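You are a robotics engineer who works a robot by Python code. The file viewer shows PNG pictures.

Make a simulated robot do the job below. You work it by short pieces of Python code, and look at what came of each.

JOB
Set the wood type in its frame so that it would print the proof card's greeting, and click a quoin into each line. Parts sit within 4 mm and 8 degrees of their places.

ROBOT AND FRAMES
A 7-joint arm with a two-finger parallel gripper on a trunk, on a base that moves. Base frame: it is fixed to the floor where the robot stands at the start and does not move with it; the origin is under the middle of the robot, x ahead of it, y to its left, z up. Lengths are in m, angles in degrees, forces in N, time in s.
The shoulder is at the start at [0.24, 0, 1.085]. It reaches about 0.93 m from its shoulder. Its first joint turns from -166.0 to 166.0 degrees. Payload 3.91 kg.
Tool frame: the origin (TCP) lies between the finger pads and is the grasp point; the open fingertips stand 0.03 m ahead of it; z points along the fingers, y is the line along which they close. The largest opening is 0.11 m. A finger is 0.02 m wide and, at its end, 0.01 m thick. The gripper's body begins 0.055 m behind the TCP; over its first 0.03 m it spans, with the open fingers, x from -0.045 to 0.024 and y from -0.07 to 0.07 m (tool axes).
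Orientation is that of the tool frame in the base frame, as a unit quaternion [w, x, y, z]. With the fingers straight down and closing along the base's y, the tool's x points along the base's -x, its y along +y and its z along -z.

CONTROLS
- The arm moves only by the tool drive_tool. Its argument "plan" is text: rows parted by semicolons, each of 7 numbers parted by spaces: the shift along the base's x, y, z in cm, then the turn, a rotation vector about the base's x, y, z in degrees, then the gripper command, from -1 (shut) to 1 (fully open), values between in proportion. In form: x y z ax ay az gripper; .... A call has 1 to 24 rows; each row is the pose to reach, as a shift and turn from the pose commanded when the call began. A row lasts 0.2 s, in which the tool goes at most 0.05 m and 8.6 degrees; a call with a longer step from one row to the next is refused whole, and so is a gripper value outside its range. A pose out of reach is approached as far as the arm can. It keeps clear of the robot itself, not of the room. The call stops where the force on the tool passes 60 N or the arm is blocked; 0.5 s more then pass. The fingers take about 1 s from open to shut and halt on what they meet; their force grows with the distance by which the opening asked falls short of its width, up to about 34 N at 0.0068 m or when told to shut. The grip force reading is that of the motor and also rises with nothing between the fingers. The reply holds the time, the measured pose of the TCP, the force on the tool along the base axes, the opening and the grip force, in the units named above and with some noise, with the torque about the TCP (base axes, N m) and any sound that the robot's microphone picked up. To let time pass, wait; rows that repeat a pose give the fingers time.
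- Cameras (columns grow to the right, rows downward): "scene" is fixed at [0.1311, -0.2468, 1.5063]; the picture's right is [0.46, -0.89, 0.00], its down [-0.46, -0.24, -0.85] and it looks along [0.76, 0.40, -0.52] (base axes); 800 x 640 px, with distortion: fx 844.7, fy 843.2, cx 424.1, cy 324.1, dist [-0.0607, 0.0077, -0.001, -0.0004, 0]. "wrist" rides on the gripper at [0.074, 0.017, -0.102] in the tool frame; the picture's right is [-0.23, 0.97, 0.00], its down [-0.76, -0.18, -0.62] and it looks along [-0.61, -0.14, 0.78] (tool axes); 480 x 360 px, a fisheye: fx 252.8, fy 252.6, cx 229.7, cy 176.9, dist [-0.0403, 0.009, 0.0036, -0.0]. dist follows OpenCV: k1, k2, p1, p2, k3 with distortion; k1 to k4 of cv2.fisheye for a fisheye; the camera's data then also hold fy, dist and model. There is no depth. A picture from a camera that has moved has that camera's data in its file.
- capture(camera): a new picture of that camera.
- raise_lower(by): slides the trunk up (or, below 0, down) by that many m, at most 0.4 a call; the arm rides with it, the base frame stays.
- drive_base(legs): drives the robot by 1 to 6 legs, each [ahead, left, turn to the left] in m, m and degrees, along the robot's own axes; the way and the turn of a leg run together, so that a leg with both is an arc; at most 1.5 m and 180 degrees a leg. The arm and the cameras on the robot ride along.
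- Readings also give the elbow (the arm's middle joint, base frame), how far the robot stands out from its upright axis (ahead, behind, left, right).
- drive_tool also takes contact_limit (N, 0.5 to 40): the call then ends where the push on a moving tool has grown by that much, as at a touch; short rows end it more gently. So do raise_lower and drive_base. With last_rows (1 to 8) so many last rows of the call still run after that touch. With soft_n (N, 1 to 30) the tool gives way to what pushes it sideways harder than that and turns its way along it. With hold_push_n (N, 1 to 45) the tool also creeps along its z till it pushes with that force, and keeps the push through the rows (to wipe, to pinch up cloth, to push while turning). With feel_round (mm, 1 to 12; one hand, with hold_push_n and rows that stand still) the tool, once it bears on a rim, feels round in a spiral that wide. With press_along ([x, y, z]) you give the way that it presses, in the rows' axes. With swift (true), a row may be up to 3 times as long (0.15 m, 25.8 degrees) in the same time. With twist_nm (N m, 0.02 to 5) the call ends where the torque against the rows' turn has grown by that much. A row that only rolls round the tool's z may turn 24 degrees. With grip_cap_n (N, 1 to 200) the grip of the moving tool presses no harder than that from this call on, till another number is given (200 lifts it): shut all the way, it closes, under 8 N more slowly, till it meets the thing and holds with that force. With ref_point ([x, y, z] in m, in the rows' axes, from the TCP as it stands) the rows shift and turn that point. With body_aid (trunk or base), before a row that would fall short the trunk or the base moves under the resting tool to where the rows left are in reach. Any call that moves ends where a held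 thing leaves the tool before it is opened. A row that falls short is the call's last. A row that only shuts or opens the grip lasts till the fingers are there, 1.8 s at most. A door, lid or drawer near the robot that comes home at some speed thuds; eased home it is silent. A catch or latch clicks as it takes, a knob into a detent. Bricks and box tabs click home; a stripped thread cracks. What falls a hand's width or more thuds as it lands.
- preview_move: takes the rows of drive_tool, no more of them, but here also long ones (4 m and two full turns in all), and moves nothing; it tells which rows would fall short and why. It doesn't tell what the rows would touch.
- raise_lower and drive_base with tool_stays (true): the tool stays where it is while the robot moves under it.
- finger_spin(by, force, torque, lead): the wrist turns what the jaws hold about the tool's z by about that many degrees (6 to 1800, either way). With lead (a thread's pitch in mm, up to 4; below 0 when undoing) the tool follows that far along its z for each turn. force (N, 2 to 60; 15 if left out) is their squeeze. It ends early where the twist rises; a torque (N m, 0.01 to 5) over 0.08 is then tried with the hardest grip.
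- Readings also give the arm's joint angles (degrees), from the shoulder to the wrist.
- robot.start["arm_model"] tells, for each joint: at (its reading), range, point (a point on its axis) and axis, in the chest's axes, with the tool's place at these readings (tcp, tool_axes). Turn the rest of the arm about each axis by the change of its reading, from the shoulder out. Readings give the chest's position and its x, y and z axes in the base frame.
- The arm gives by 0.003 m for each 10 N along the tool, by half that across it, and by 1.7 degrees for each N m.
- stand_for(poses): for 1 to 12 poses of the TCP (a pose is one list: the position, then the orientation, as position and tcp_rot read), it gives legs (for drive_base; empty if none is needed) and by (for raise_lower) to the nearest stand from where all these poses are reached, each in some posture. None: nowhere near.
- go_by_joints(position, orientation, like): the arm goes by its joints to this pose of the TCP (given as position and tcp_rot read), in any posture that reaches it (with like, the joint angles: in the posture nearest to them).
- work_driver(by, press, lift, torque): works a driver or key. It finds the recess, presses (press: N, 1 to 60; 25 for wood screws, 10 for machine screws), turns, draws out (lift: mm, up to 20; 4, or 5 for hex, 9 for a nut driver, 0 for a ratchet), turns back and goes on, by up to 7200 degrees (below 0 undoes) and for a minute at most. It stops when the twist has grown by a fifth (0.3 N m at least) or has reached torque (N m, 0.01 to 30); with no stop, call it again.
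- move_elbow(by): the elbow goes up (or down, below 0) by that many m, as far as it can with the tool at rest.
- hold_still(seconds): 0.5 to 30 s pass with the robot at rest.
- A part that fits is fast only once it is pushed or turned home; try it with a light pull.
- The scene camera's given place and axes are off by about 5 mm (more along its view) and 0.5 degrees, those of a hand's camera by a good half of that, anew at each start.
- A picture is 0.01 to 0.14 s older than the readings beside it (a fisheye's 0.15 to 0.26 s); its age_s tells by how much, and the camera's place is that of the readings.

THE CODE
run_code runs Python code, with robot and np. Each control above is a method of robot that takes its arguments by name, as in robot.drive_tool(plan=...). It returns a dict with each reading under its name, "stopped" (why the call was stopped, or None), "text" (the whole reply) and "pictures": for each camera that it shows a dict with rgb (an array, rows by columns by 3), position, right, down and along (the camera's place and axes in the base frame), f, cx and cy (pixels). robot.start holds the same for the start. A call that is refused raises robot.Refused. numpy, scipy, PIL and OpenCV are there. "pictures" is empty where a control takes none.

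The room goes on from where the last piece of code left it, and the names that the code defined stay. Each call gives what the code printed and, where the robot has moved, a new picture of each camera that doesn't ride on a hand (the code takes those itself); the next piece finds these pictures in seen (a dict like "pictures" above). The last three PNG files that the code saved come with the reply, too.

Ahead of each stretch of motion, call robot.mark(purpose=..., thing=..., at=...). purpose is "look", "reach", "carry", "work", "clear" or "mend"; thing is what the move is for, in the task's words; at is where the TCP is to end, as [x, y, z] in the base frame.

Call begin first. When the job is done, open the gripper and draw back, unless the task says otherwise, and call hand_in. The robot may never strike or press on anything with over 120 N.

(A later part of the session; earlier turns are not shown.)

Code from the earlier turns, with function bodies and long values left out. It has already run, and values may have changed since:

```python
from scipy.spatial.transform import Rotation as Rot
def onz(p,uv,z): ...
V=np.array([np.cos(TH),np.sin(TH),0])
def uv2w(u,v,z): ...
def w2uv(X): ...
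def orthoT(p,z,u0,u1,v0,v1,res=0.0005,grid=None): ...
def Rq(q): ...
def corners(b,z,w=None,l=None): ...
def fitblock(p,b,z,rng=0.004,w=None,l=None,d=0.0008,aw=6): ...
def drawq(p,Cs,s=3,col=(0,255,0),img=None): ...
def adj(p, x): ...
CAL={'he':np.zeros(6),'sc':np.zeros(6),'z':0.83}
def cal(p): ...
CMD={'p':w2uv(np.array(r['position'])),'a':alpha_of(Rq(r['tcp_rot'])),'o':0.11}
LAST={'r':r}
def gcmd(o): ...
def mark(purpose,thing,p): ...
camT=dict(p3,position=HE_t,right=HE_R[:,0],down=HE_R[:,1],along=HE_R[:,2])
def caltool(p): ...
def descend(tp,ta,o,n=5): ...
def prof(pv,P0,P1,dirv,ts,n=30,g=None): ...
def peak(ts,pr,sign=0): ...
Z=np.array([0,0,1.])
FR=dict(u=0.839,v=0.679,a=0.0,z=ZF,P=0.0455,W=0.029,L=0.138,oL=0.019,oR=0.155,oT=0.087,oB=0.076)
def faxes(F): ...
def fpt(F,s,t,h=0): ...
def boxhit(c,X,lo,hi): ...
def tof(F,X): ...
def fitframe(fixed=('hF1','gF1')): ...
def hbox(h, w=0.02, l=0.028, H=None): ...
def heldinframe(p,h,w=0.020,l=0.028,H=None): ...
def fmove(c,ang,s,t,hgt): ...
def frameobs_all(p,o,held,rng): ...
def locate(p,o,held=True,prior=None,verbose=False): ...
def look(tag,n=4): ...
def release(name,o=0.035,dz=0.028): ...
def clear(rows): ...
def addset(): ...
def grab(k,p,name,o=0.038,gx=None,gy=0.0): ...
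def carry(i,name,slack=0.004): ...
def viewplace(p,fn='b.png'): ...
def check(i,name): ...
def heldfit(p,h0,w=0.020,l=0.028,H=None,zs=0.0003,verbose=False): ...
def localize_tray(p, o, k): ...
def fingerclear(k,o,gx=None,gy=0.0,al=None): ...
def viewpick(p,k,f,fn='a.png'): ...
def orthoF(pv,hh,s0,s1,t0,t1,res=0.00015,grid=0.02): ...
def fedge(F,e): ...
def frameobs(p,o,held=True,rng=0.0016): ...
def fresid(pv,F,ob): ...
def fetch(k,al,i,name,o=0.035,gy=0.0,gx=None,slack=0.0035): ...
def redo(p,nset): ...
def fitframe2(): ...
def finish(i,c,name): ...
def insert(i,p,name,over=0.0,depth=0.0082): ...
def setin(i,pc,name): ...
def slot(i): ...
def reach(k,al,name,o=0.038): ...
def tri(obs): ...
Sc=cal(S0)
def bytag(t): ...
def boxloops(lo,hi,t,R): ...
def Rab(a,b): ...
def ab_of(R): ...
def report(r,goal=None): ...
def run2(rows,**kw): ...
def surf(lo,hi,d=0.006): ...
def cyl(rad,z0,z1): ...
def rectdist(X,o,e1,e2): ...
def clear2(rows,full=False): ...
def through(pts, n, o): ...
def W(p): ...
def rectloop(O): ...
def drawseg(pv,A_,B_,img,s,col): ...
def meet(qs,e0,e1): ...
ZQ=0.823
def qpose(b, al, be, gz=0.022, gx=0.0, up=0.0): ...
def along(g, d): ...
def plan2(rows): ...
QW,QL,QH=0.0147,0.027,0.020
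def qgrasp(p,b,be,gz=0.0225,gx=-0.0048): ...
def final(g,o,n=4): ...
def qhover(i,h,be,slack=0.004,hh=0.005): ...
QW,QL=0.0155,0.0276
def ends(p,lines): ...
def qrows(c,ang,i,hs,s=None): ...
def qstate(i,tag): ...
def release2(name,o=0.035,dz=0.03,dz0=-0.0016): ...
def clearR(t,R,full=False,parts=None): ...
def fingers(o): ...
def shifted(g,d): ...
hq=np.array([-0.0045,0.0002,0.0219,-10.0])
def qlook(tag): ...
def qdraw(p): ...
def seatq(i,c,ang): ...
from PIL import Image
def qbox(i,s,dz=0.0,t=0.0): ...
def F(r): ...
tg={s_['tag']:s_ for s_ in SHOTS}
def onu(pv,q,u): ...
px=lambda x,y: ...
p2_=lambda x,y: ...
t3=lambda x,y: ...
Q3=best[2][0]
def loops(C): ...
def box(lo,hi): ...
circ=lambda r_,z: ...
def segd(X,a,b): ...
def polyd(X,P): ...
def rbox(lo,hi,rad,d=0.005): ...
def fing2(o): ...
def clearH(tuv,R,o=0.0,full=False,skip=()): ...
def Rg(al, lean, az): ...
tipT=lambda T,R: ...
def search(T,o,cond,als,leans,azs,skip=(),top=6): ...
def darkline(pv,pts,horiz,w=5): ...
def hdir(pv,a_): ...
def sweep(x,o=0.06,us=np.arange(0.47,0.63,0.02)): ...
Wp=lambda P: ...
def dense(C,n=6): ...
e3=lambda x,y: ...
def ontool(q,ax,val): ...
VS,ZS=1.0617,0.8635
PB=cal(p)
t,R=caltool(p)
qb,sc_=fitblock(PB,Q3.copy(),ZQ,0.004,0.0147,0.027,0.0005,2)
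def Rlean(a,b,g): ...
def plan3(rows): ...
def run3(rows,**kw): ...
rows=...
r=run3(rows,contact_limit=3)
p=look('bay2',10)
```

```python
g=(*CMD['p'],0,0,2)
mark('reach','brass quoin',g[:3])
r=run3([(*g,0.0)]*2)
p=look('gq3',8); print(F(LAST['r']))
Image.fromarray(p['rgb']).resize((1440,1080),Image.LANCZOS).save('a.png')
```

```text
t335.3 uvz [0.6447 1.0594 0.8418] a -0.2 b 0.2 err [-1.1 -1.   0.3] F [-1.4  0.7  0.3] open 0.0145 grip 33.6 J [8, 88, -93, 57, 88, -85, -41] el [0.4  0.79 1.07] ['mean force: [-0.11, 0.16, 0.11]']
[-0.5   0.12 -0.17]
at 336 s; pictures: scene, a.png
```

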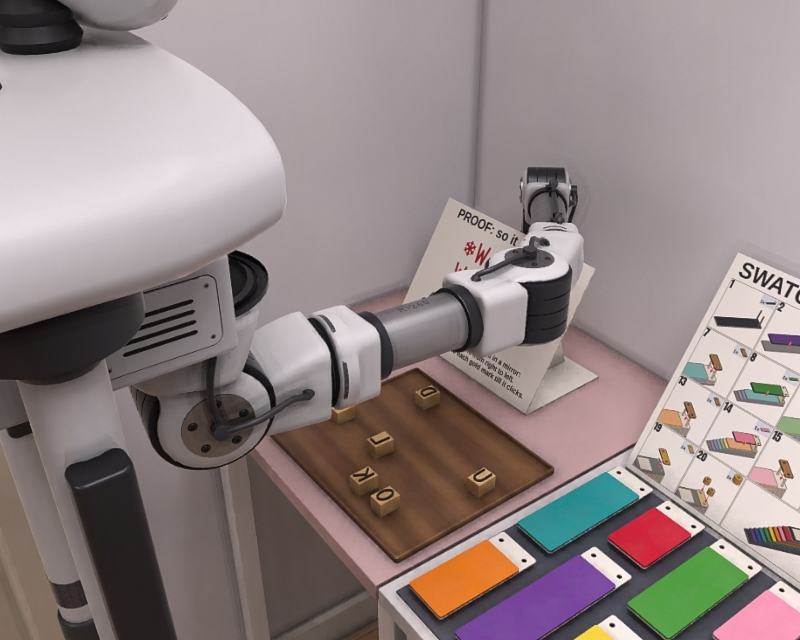

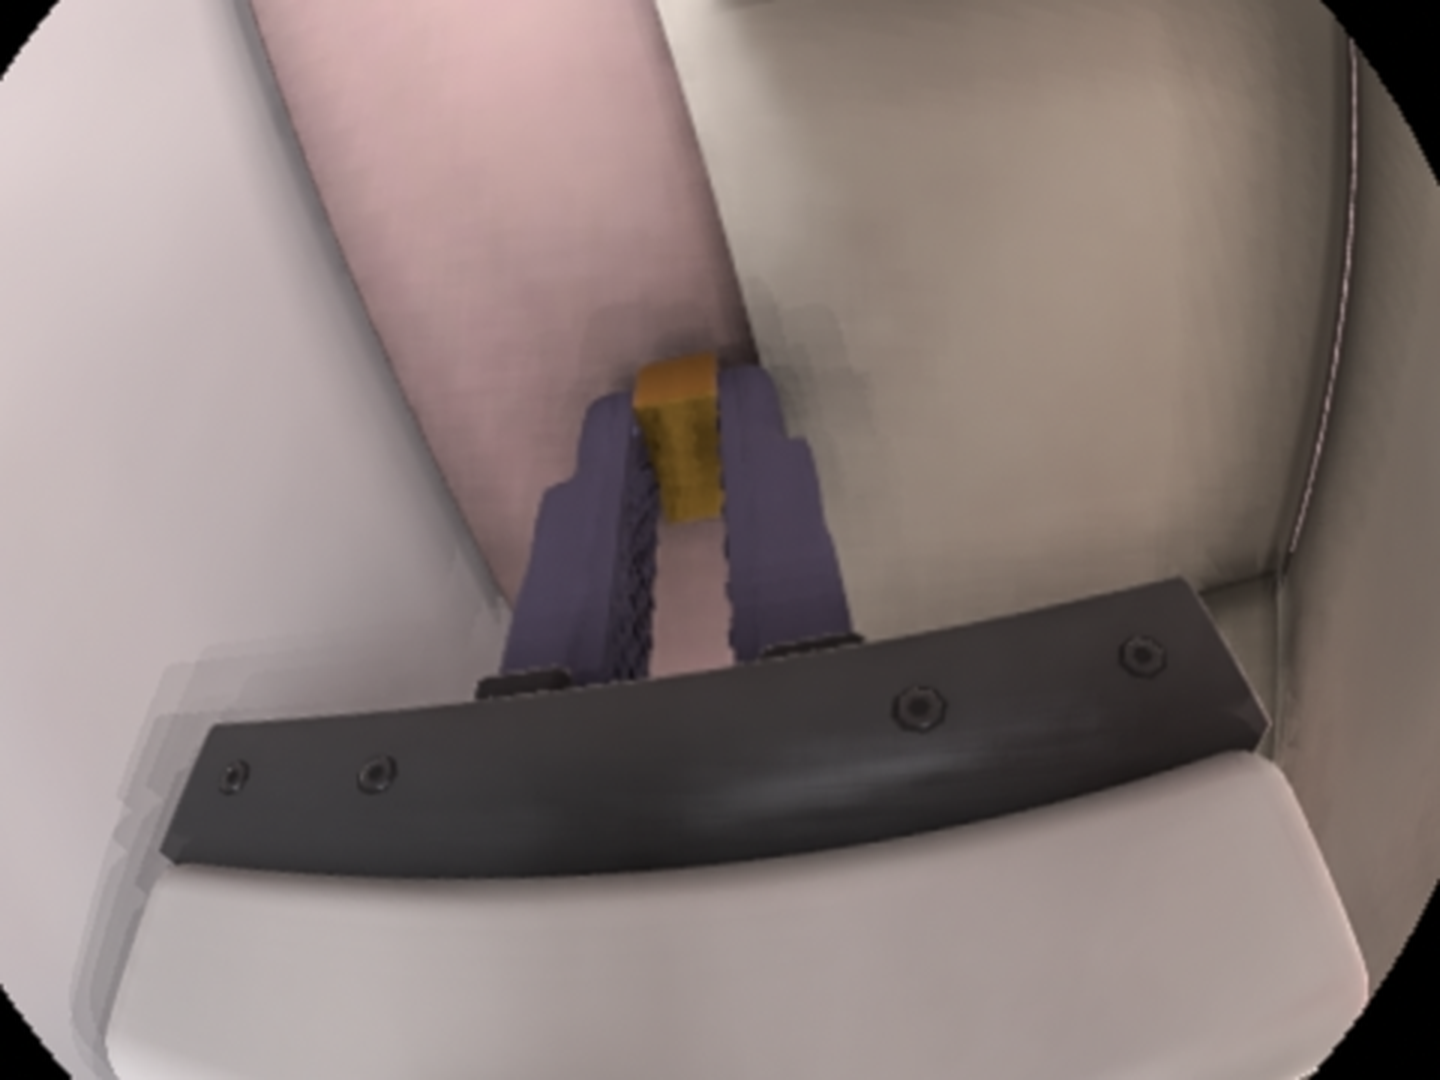

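```python
GZ3=CMD['p'][2]
VX,ZX=1.0622,0.865
rows=[(0.6445,1.0606,0.847,0,0,1.7,0),(0.638,1.0612,0.857,0,0,1,0),(0.622,1.0620,0.8635,0,0,0.2,0),(0.60,VX,ZX,0,0,0,0),(0.56,VX,ZX,0,0,0,0),(0.52,VX,ZX,0,0,0,0),(0.485,VX,ZX,0,0,0,0),(0.468,1.061,0.866,0,0,0,0),(0.460,1.057,0.869,0,0,0,0)]
print(min(clearH(np.array(x[:3]),Rlean(*x[3:6]),0.02) for x in rows))
mark('carry','brass quoin',rows[-1][:3])
r=run3(rows,contact_limit=3)
```

```text
(0.0063, ('strut', 'body'))
t344.3 uvz [0.4584 1.0545 0.8677] a -0.2 b 0.3 err [-1.6 -2.5 -1.3] F [-0.1  1.1  0.7] open 0.0145 grip 33.6 J [32, 90, -92, 71, 90, -88, -51] el [0.26 0.75 1.09] []
at 344 s; pictures: scene
```

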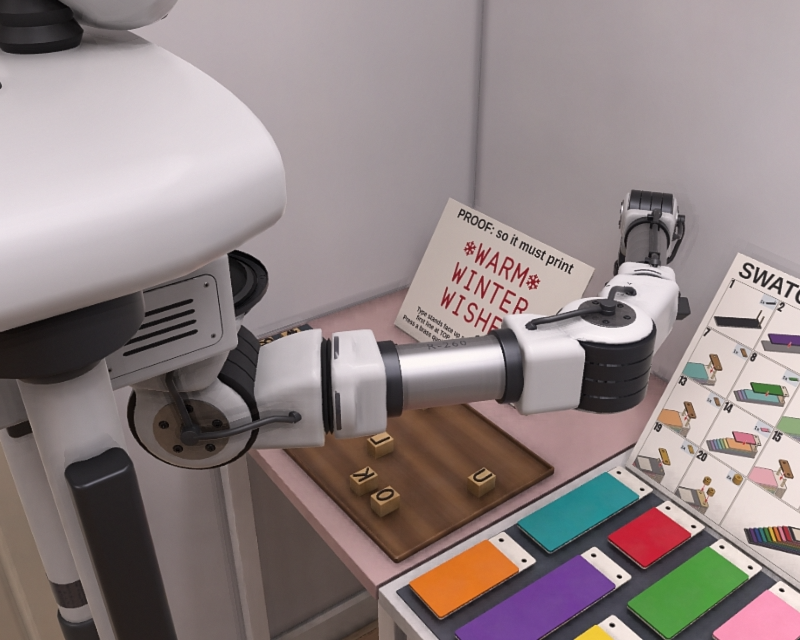

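```python
print(ontool([e3(633,406),e3(718,395),e3(722,517),e3(667,523)],2,0.0188))
wp=[(0.447,1.035,0.885,-12,0),(0.428,0.98,0.90,-38,0),(0.428,0.89,0.905,-62,0),(0.50,0.825,0.905,-78,0),(0.66,0.812,0.895,-88,0),(0.728,0.815,0.868,-90,0),(0.735,0.815,0.849,-90,0)]
rows=through(wp,21,0.0)
for x in rows: print(np.round(x,4), clearH(np.array(x[:3]),Rab(x[3],x[4]),0.02,2))
print(np.abs(np.diff(np.array(rows)[:,3])).max(), np.linalg.norm(np.diff(np.array(rows)[:,:3],axis=0),axis=1).max())
print(robot.preview_move(plan=plan2(rows))['text'])
Image.fromarray(orthoT(dict(Sc,rgb=robot.start['pictures']['scene']['rgb']),0.803,0.35,0.92,0.55,0.98,0.0005,0.05)).save('a.png')
```

```text
[[ 0.012  -0.0071  0.0188]
 [ 0.0107  0.0081  0.0188]
 [-0.0161  0.0032  0.0188]
 [-0.0151 -0.0077  0.0188]]
[ 0.4587  1.0551  0.8707 -1.1035  0.      0.    ] [(0.013, ('card', 'body')), (0.0141, ('wall', 'body'))]
[ 0.4548  1.0492  0.8758 -4.4138  0.      0.    ] [(0.0134, ('card', 'body')), (0.0161, ('swatch', 'cam'))]
[ 0.4489  1.039   0.883  -9.9311  0.      0.    ] [(0.0141, ('card', 'body')), (0.019, ('card', 'wrist'))]
[  0.4416   1.0242   0.8895 -17.6561   0.       0.    ] [(0.0151, ('card', 'body')), (0.0155, ('card', 'lump'))]
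[  0.433    1.0062   0.8953 -26.8831   0.       0.    ] [(0.0147, ('card', 'lump')), (0.0219, ('card', 'body'))]
[  0.4282   0.9849   0.8994 -36.1506   0.       0.    ] [(0.0197, ('card', 'lump')), (0.0306, ('card', 'body'))]
[  0.428    0.9547   0.9022 -45.7775   0.       0.    ] [(0.0264, ('card', 'lump')), (0.0409, ('card', 'fing'))]
[  0.428    0.9165   0.9044 -55.4861   0.       0.    ] [(0.0489, ('card', 'lump')), (0.0499, ('card', 'fing'))]
[  0.4287   0.8841   0.905  -63.4653   0.       0.    ] [(0.0654, ('card', 'fing')), (0.0711, ('card', 'lump'))]
[  0.4481   0.8548   0.905  -70.1849   0.       0.    ] [(0.0761, ('card', 'fing')), (0.0866, ('card', 'lump'))]
[  0.4812   0.8316   0.905  -75.6888   0.       0.    ] [(0.0864, ('card', 'fing')), (0.0979, ('card', 'lump'))]
[  0.5126   0.8229   0.9049 -79.31     0.       0.    ] [(0.0903, ('card', 'fing')), (0.1011, ('strut', 'fing'))]
[  0.5457   0.8184   0.904  -82.0828   0.       0.    ] [(0.0933, ('card', 'fing')), (0.0996, ('strut', 'fing'))]
[  0.5814   0.8151   0.9021 -84.3733   0.       0.    ] [(0.0948, ('card', 'fing')), (0.101, ('strut', 'fing'))]
[  0.6178   0.813    0.8994 -86.2366   0.       0.    ] [(0.0947, ('card', 'fing')), (0.107, ('card', 'lump'))]
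[  0.6529   0.812    0.8958 -87.7279   0.       0.    ] [(0.093, ('card', 'fing')), (0.1054, ('card', 'lump'))]
[  0.6886   0.8129   0.889  -89.0142   0.       0.    ] [(0.0874, ('card', 'fing')), (0.0952, ('strutL', 'fing'))]
[  0.717    0.8146   0.8771 -89.8365   0.       0.    ] [(0.0788, ('card', 'fing')), (0.0841, ('strutL', 'fing'))]
[  0.7296   0.815    0.8655 -90.       0.       0.    ] [(0.0725, ('card', 'fing')), (0.0787, ('strutL', 'fing'))]
[  0.734    0.815    0.8534 -90.       0.       0.    ] [(0.0681, ('card', 'fing')), (0.0753, ('strutL', 'fing'))]
[  0.735   0.815   0.849 -90.      0.      0.   ] [(0.067, ('card', 'fing')), (0.0745, ('strutL', 'fing'))]
9.708601166105638 0.040405347909706193
every row is in reach
at 344 s; pictures: scene, a.png
```

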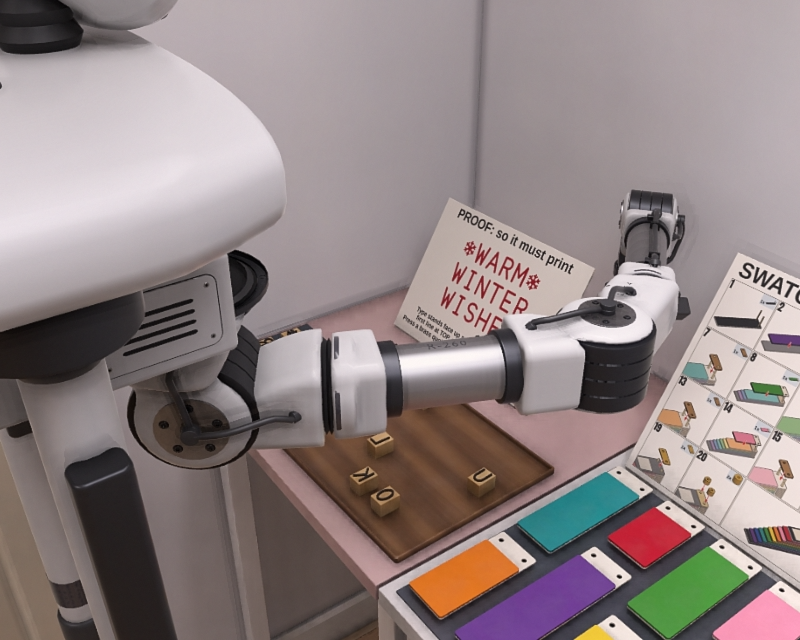

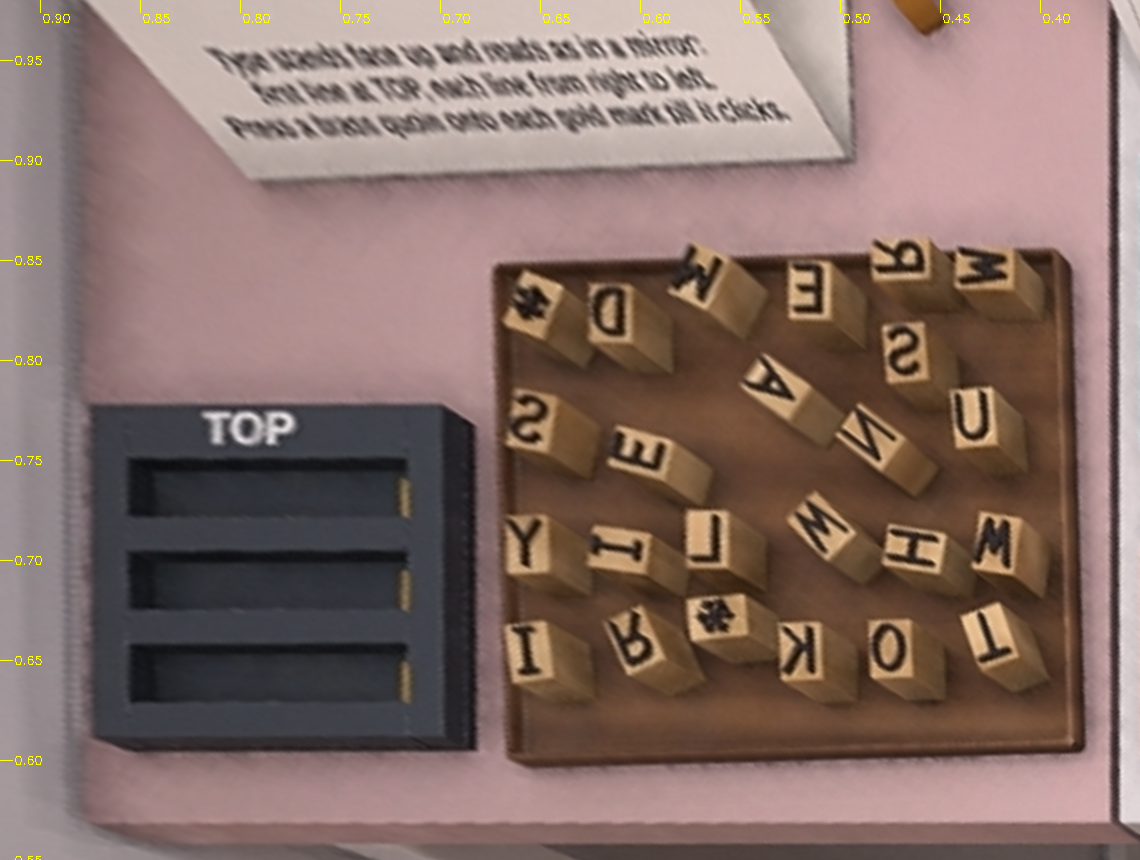

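```python
wp=[(0.446,1.035,0.885,-11,0),(0.428,0.98,0.90,-33,0),(0.432,0.895,0.905,-56,0),(0.51,0.833,0.903,-73,0),(0.655,0.818,0.893,-86,0),(0.723,0.820,0.868,-90,0),(0.730,0.820,0.849,-90,0)]
rows=through(wp,23,0.0)
print(np.abs(np.diff(np.array(rows)[:,3])).max(),min(clearH(np.array(x[:3]),Rab(x[3],x[4]),0.02) for x in rows))
mark('carry','brass quoin',(0.730,0.820,0.842))
r=run2(rows)
assert not r['stopped']
r=run2([(0.730,0.820,z,-90,0,0) for z in (0.8455,0.8432,0.8418,0.8408)],contact_limit=2.5)
p=look('down3',6); print(F(LAST['r']))
Image.fromarray(p['rgb']).resize((1200,900),Image.LANCZOS).save('a.png')
```

```text
8.465067010592392 (0.0132, ('card', 'body'))
t349.3 uvz [0.7285 0.82   0.8471] a -90.2 b 0.2 err [-1.5  0.  -1.9] F [-0.   0.9 -0.3] open 0.0145 grip 34.0 J [13, 92, -96, 103, 90, -84, 90] el [0.37 0.79 1.09] []
t350.9 uvz [0.7299 0.8191 0.8413] a -90.2 b 0.2 err [-0.1 -0.9  0.5] F [ 0.5 -0.4  1.1] open 0.0145 grip 33.8 J [13, 91, -96, 103, 90, -84, 90] el [0.38 0.78 1.09] ["stopped in row 4: the force on the tool changed by as much as was asked; the commanded pose now lies on the row's line, as far along as the tool got"]
[ 0.08 -0.2   0.6 ]
at 351 s; pictures: scene, a.png
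```

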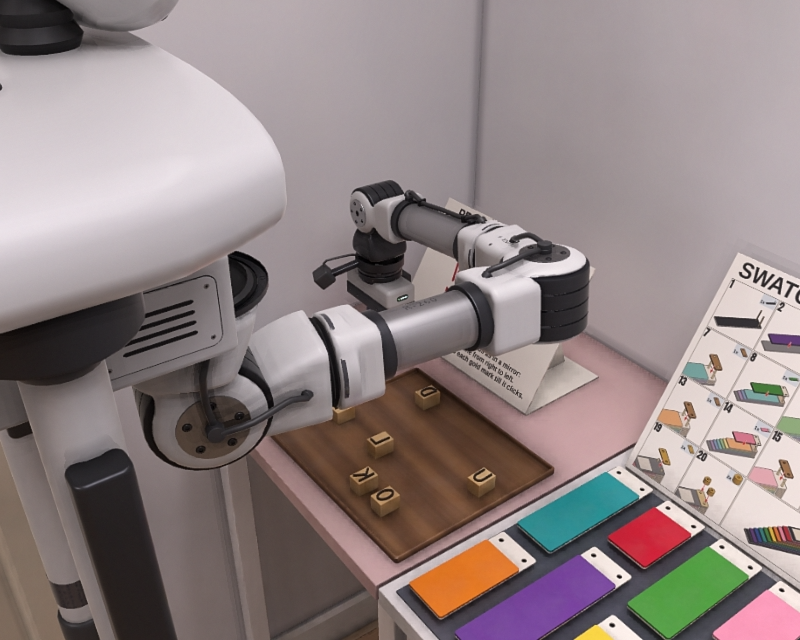

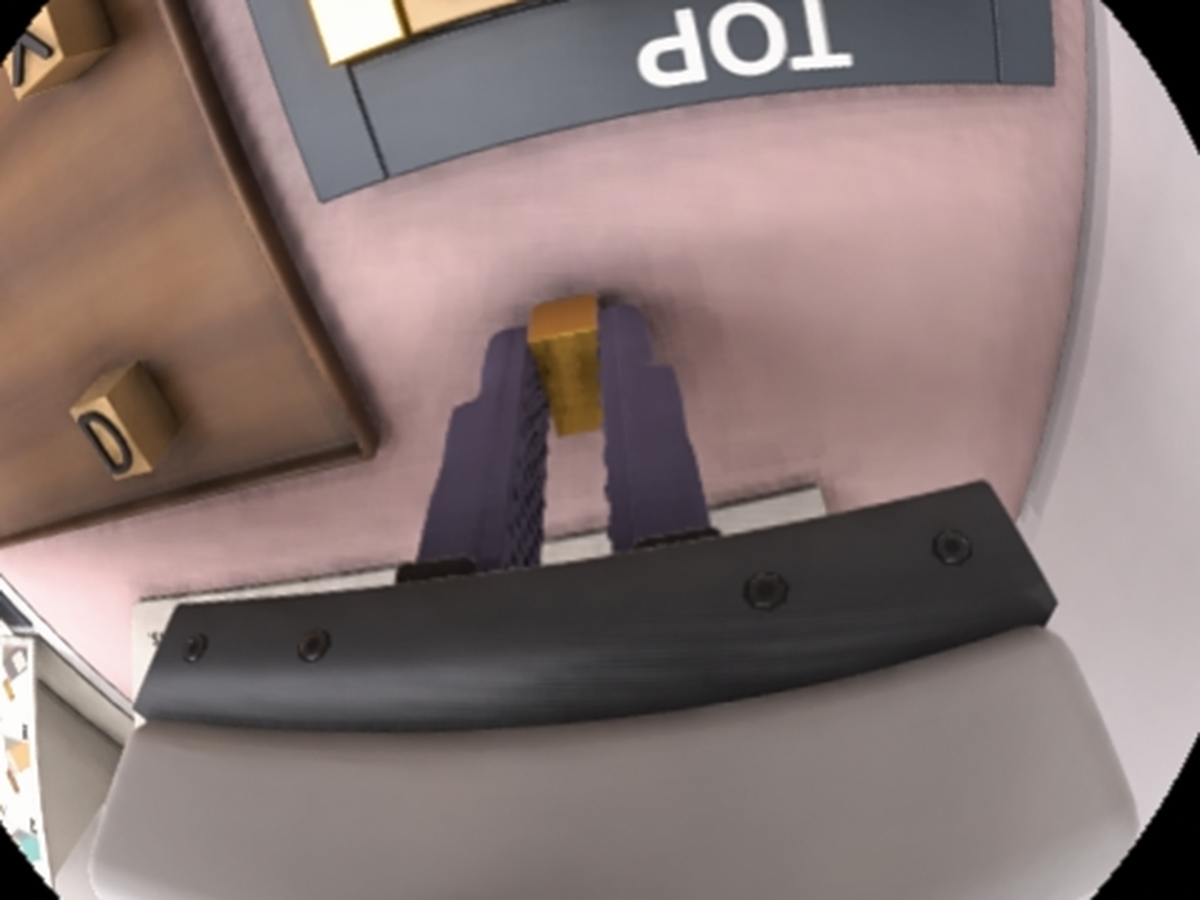

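```python
P0=CMD['p'].copy(); a,b=CMD['a'],CMD['b']
g=qpose((P0[0],P0[1]+0.002),a+90,10,0.0225,-0.0048); h=along(g,0.019); print(np.round(g,4),np.round(h,4))
mark('clear','brass quoin',P0)
r=run2([(*P0,a,b,0.042),(*P0,a,b,0.042)])
assert r['opening']>0.038
rows=through([(P0[0],P0[1],P0[2]+0.013,a+4,b),(P0[0],P0[1]+0.001,P0[2]+0.023,a+45,5),h],9,0.042)
print(np.round(rows,3))
mark('reach','brass quoin',g[:3])
r=run2(rows,swift=True)
p=look('hq3',8)
qb,sc_=fitblock(cal(p),np.array([P0[0],P0[1]+0.002,a+90]),ZQ,0.005,0.0147,0.027,0.0005,2); print(qb,sc_)
a_=drawq(cal(p),[corners(qb,ZQ,0.0155,0.0276)],4); Image.fromarray(a_).save('a.png')
```

```text
[ 0.7304  0.8211  0.845  -0.2379 10.    ] [ 0.7337  0.8211  0.8638 -0.2379 10.    ]
t352.8 uvz [0.7299 0.8191 0.8412] a -90.2 b 0.2 err [ 0.   0.  -0.1] F [ 0.6  0.1 -0.6] open 0.0422 grip 0.0 J [13, 91, -96, 103, 90, -84, 90] el [0.38 0.78 1.09] ['mean force: [-0.03, -0.07, 0.05]']
[[  0.73    0.819   0.854 -86.743   0.171   0.042]
 [  0.73    0.819   0.859 -76.446   0.66    0.042]
 [  0.73    0.82    0.863 -63.96    2.264   0.042]
 [  0.73    0.82    0.864 -51.485   4.184   0.042]
 [  0.73    0.82    0.864 -38.993   5.712   0.042]
 [  0.731   0.821   0.864 -26.494   7.12    0.042]
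 [  0.732   0.821   0.864 -13.993   8.504   0.042]
 [  0.733   0.821   0.864  -3.712   9.625   0.042]
 [  0.734   0.821   0.864  -0.238  10.      0.042]]
t355.0 uvz [0.7329 0.8209 0.8649] a -0.4 b 10.2 err [-0.7 -0.2  1.1] F [-0.7 -0.9  0. ] open 0.0422 grip 0.0 J [7, 93, -95, 97, 92, -94, 1] el [0.41 0.79 1.1 ] []
[0.72672857 0.82200367 0.92299889] 4.418216704815671
at 356 s; pictures: scene, a.png
```

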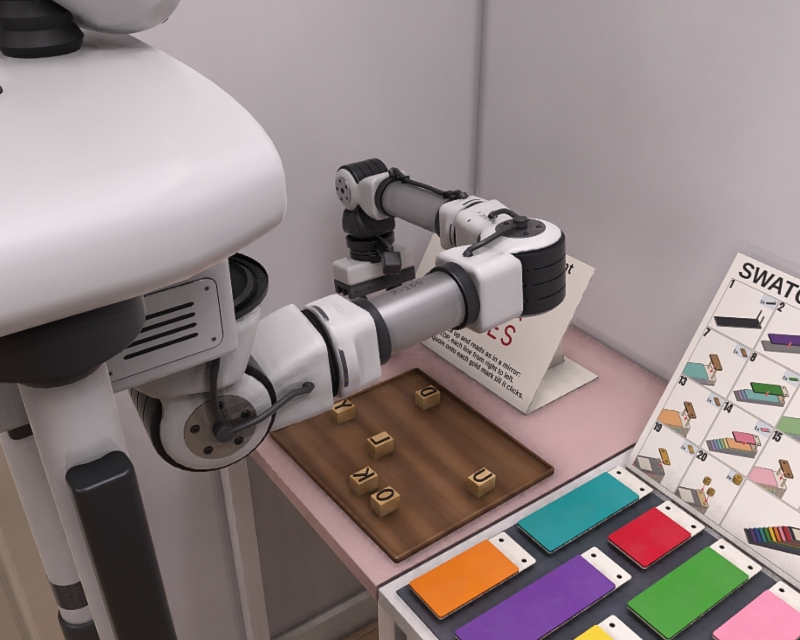

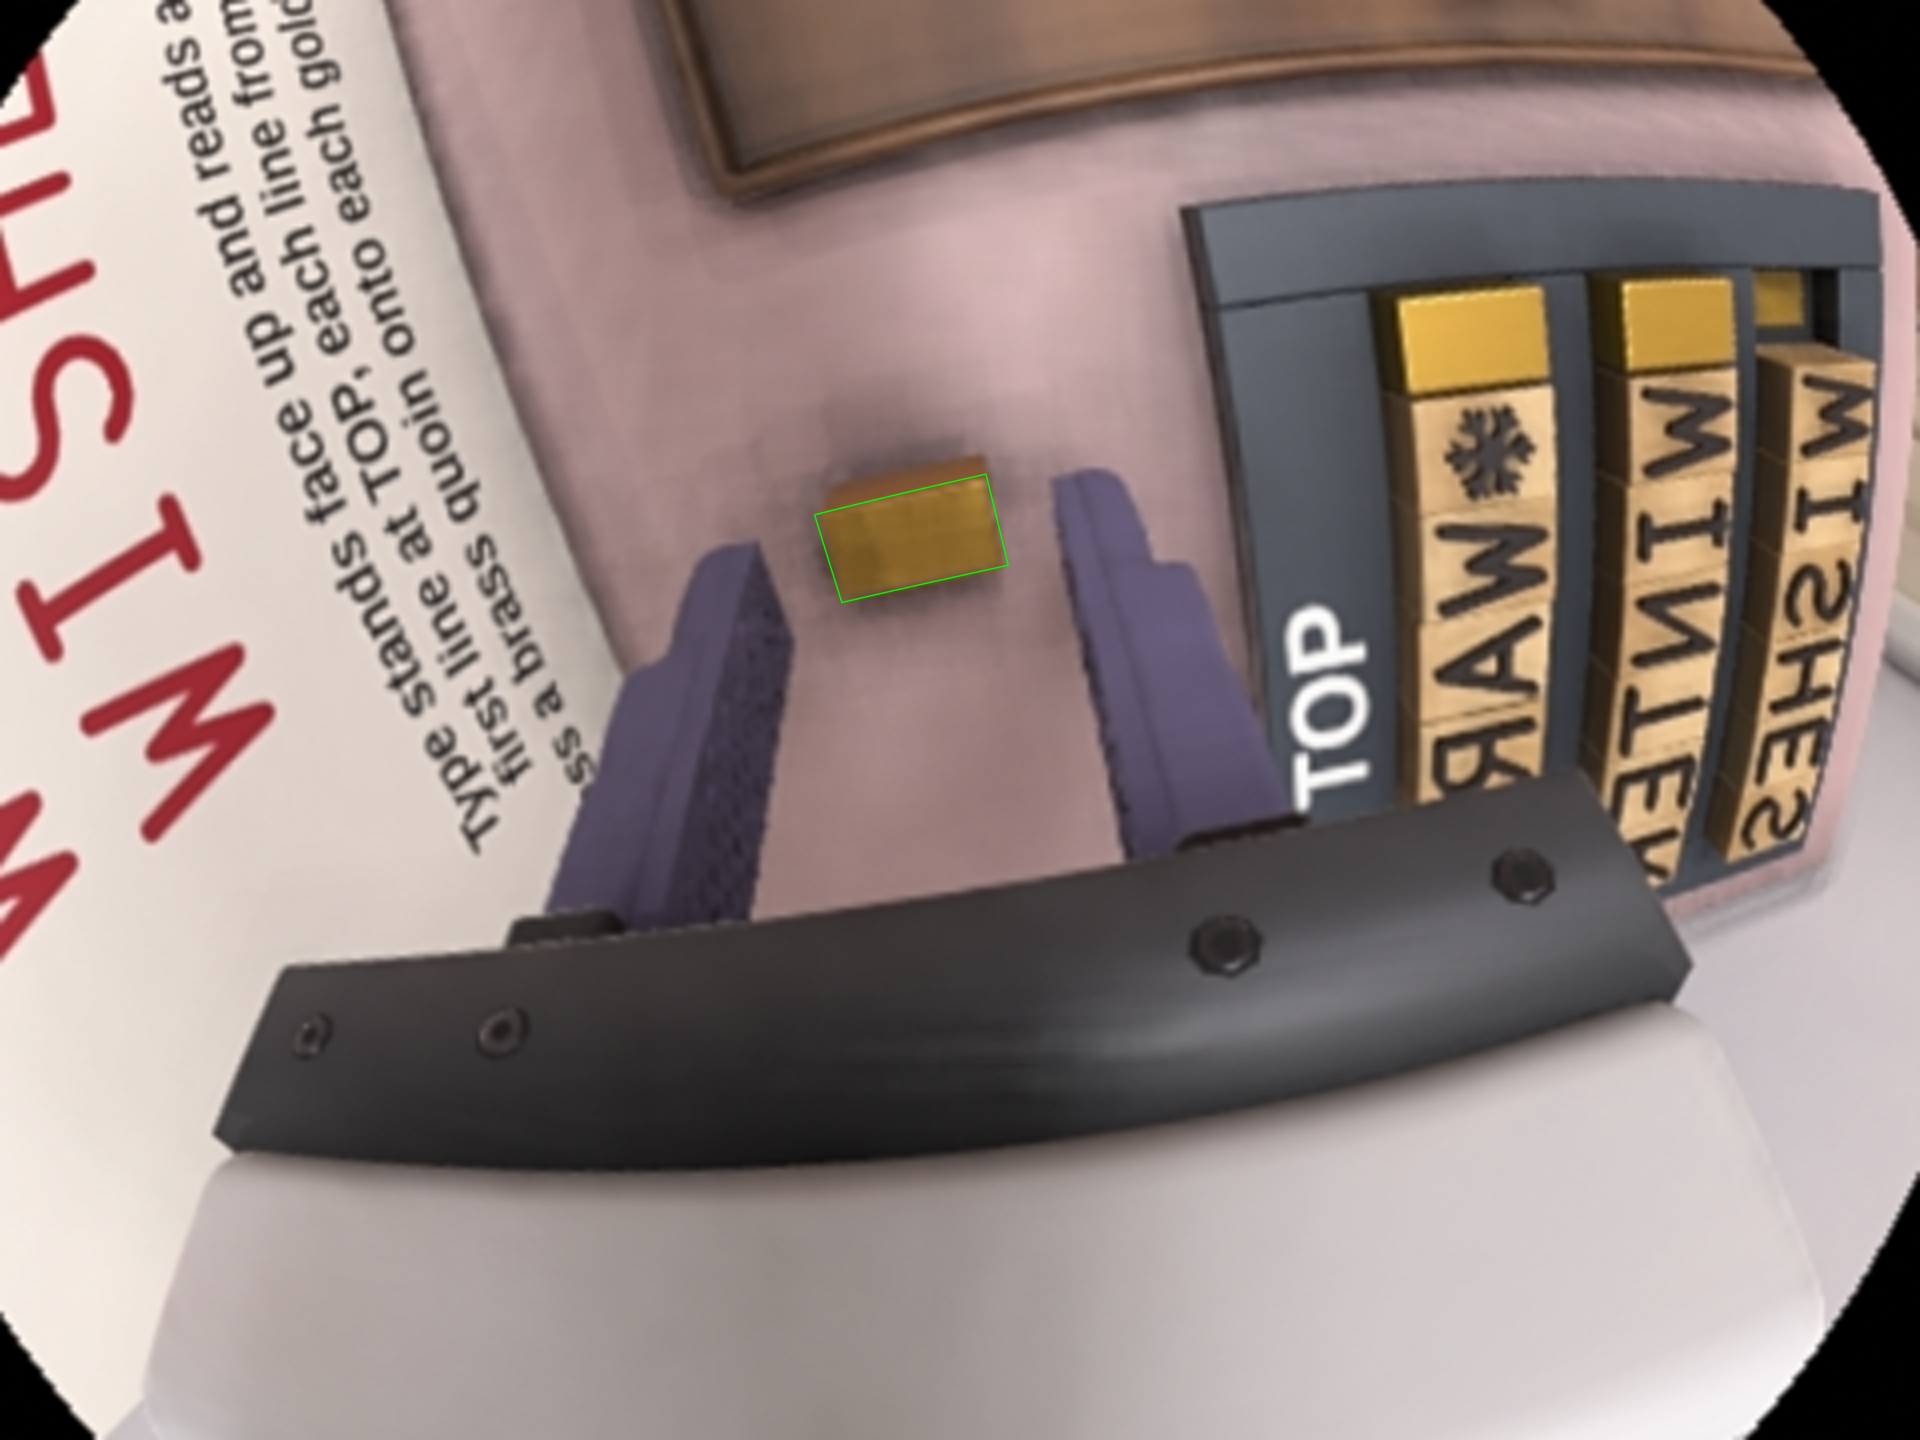

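```python
g=qgrasp(p,qb,10); print(np.round(g,4))
rows=final(g,0.040,4)+[(*g,0.0)]*2
mark('reach','brass quoin',g[:3])
r=run2(rows)
p=look('gq3b',8); print(F(LAST['r']))
t,R=caltool(p); print(w2uv(t).round(4),np.round(ab_of(R),2))
ims=[]
for s_ in (tg['gq1'],p):
    ct=dict(adj(camT,CAL['he']),rgb=s_['rgb']); Cb=hbox(np.array(hq),QW,QL,QH); a_=drawq(ct,[Cb[:4],Cb[[0,1,5,4]]],10); ims.append(a_[900:1800,1700:2900])
Image.fromarray(np.vstack(ims)).save('a.png')
```

```text
[0.7282 0.8223 0.846  1.186  9.9695]
t357.8 uvz [0.7271 0.8212 0.845 ] a 1.0 b 10.0 err [-1.1 -1.1 -1. ] F [-0.9  0.3  0.1] open 0.0270 grip 34.2 J [7, 92, -97, 98, 91, -93, 0] el [0.4  0.79 1.09] ['mean force: [-0.18, 0.07, -0.38]']
[ 0.02 -0.25 -0.07]
[0.7275 0.8224 0.8463] [ 1.04 10.05]
at 358 s; pictures: scene, a.png
```

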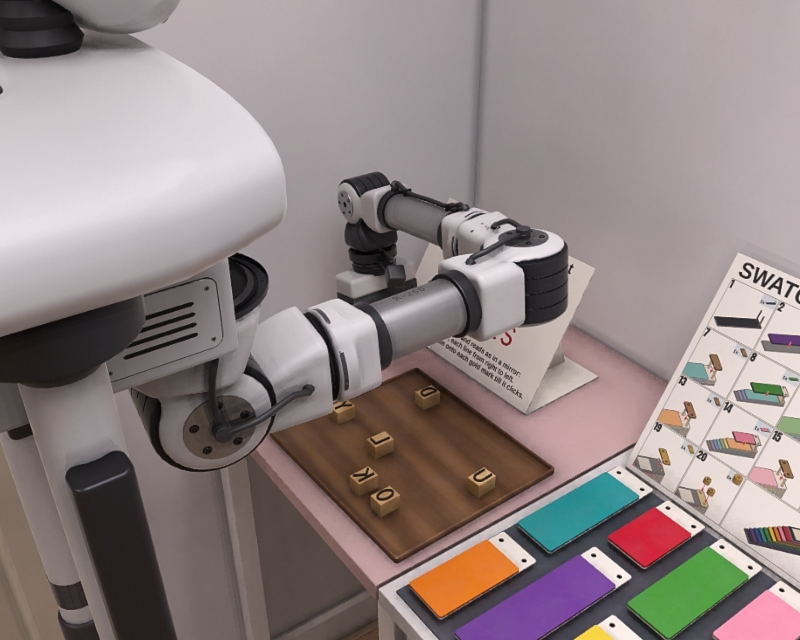

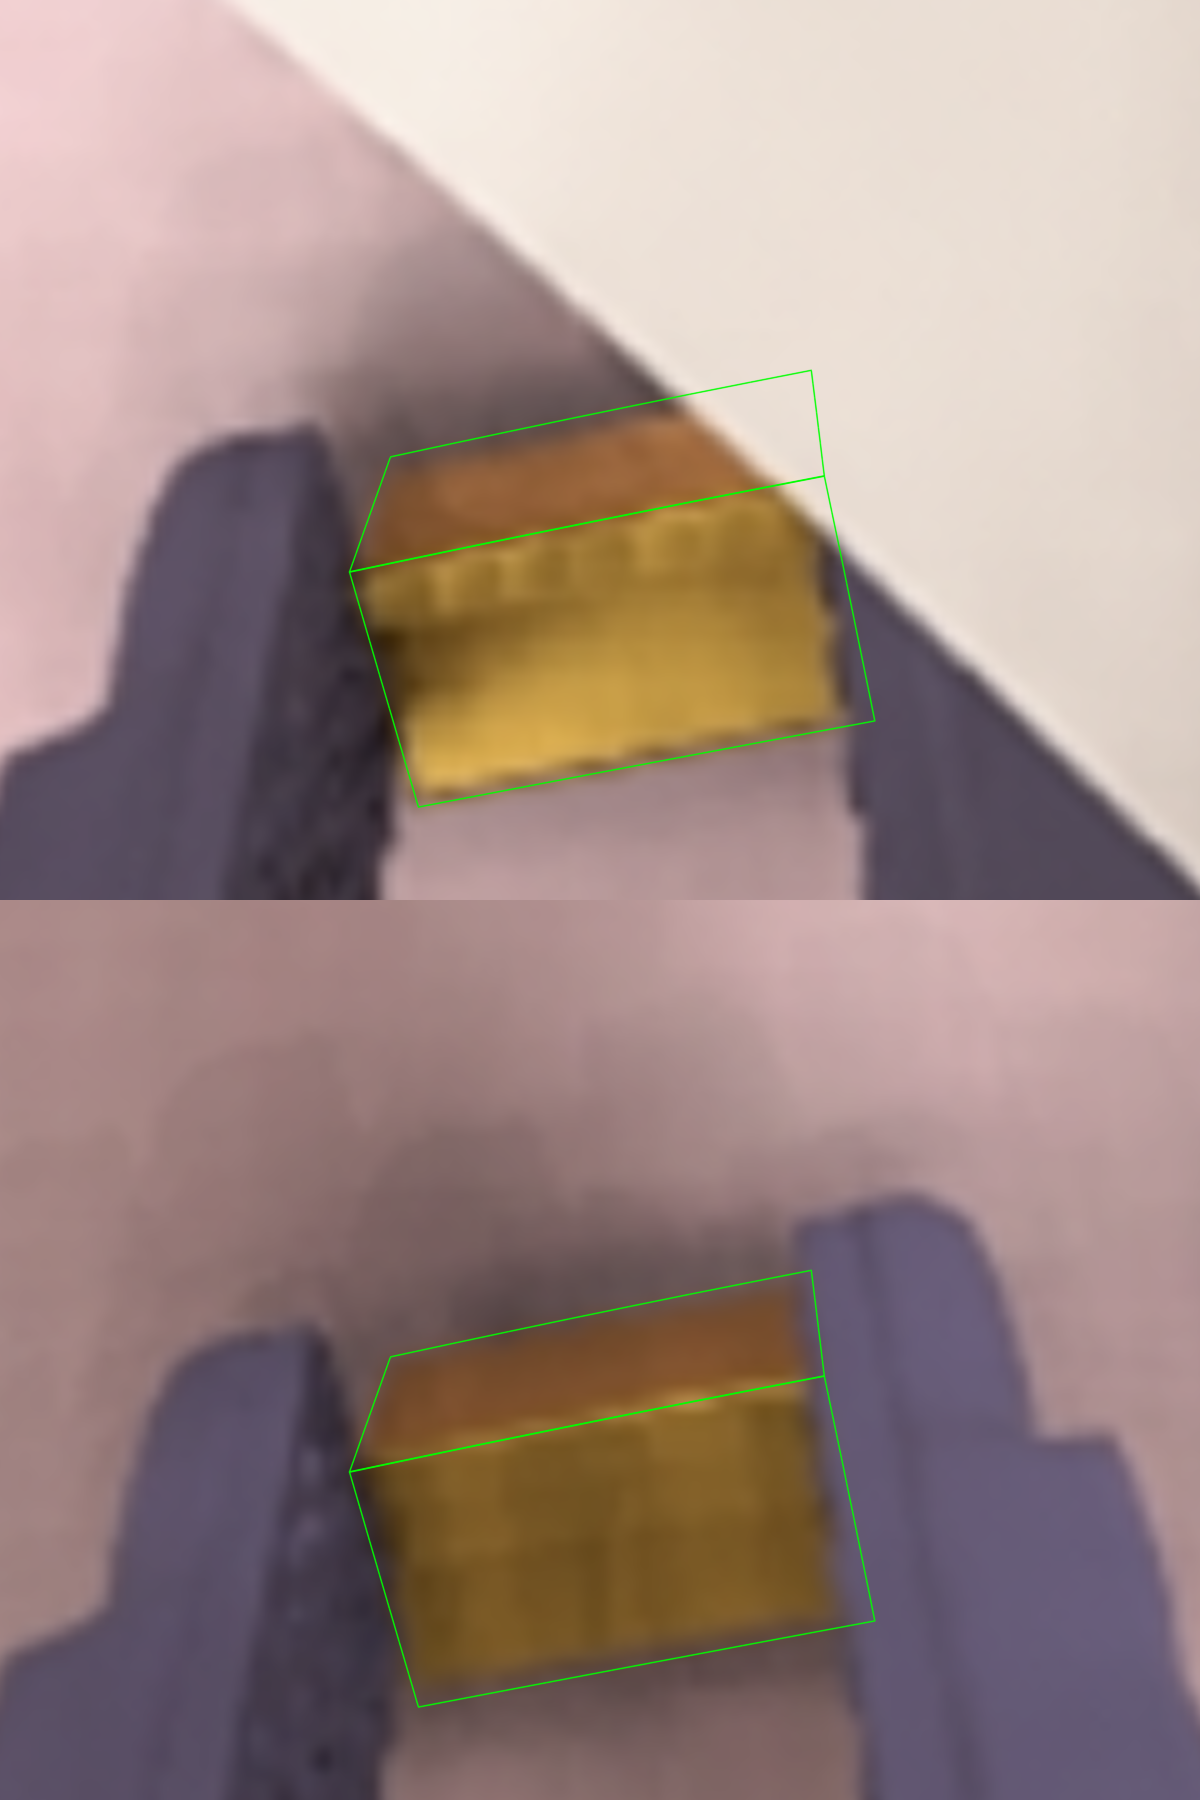

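```python
ctw=lambda s_:dict(adj(camT,CAL['he']),rgb=s_['rgb'])
def edges(s_,h):
    ct=ctw(s_); C=hbox(np.array(h),QW,QL,QH); a=s_['rgb'].astype(float); ts=np.arange(-0.003,0.003,0.00004); out=[]
    Rr=Rot.from_euler('y',h[3],degrees=True).as_matrix(); ex=Rr[:,0]
    for (i,j),g_,sg in [((2,3),a[...,0]-a[...,2],1),((0,1),a[...,1]-0.5*a[...,0],-1),((4,5),a[...,0]-a[...,2],-1)]:
        P0,P1=C[i]+(C[j]-C[i])*0.45,C[i]+(C[j]-C[i])*0.8
        out.append(round(float(peak(ts,prof(ct,P0,P1,ex,ts,16,g_),sg)[0])*1e3,2))
    return out
print('prev',edges(tg['gq1'],hq),'now',edges(p,hq))
for k,s_ in (('gq1',tg['gq1']),('now',p)):
    t,R=caltool(s_); c_=t+R@np.array(hq[:3]); print(k,'top by hq',w2uv(c_).round(4))
try:
    locate(p,0.027,True,np.array([-2,2,1,0,0,1])*1e-3,True); t,R=caltool(p); print('top by hq, located',w2uv(t+R@np.array(hq[:3])).round(4))
except Exception as e: print(e)
```

```text
prev [0.55, -0.26, -1.16] now [0.97, 0.75, -0.53]
gq1 top by hq [0.4522 0.9688 0.8217]
now top by hq [0.7281 0.8221 0.8239]
loc n 2 end 0 vn [1.1 1.7 0.9 0.1 0.5 1. ] rms 0.74
top by hq, located [0.7302 0.8214 0.8239]
at 358 s; pictures: none, as the robot has not moved
```

```python
hq=np.array([-0.0047,0.0002,0.0234,-10.])
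CAL['off']=np.array([0.0018,0.004,0.0005])
hv=qhover(2,hq,10,0.004,0.006); print(np.round(hv,4))
P0=CMD['p'].copy()
wp=[(P0[0]-0.001,P0[1]-0.001,P0[2]+0.018,CMD['a'],10),(0.718,0.795,0.889,0.9,10),(0.703,0.70,0.893,0.5,10),(hv[0]-0.002,hv[1]+0.008,0.886,0.3,10),hv]
rows=through(wp,12,0.0); print(np.round(rows,4))
mark('carry','brass quoin',hv[:3])
r=run2(rows)
p=qlook('cq3')
c,ang,tilt=heldinframe(p,hq,QW,QL,QH); print((c*1e3).round(2),'t err',round((c[1]+FR['P'])*1e3,2),ang,tilt); print(ends(p,[2]))
```

```text
[ 0.7044  0.6336  0.8672  0.3    10.    ]
[[ 0.7281  0.8222  0.8515  1.186   9.9811  0.    ]
 [ 0.727   0.821   0.8657  1.1842 10.      0.    ]
 [ 0.7211  0.8057  0.8845  1.002  10.      0.    ]
 [ 0.7156  0.7849  0.89    0.8364 10.      0.    ]
 [ 0.7106  0.7621  0.8915  0.7259 10.      0.    ]
 [ 0.7063  0.7373  0.8925  0.6316 10.      0.    ]
 [ 0.7036  0.7122  0.8929  0.5443 10.      0.    ]
 [ 0.7028  0.6873  0.8927  0.4504 10.      0.    ]
 [ 0.7025  0.6602  0.8904  0.3467 10.      0.    ]
 [ 0.7024  0.6414  0.8859  0.3    10.      0.    ]
 [ 0.7038  0.635   0.873   0.3    10.      0.    ]
 [ 0.7044  0.6336  0.8672  0.3    10.      0.    ]]
t361.1 uvz [0.7041 0.6321 0.8681] a 0.0 b 9.8 err [-0.4 -1.5  0.9] F [ 1.1 -0.3 -0.7] open 0.0270 grip 34.4 J [6, 94, -94, 127, 96, -92, 31] el [0.42 0.79 1.11] []
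loc n 17 end 12 vn [-4.9  2.8  3.1 -0.   0.5  0.1] rms 0.68
[-130.5  -42.5    5.7] t err 2.25 -0.2725957465937587 [-9.84216943  0.32548742]
{2: {'type_bottom': nan, 'gold': -122.77, 'rim': np.float64(-135.74)}}
at 362 s; pictures: scene, b.png
```

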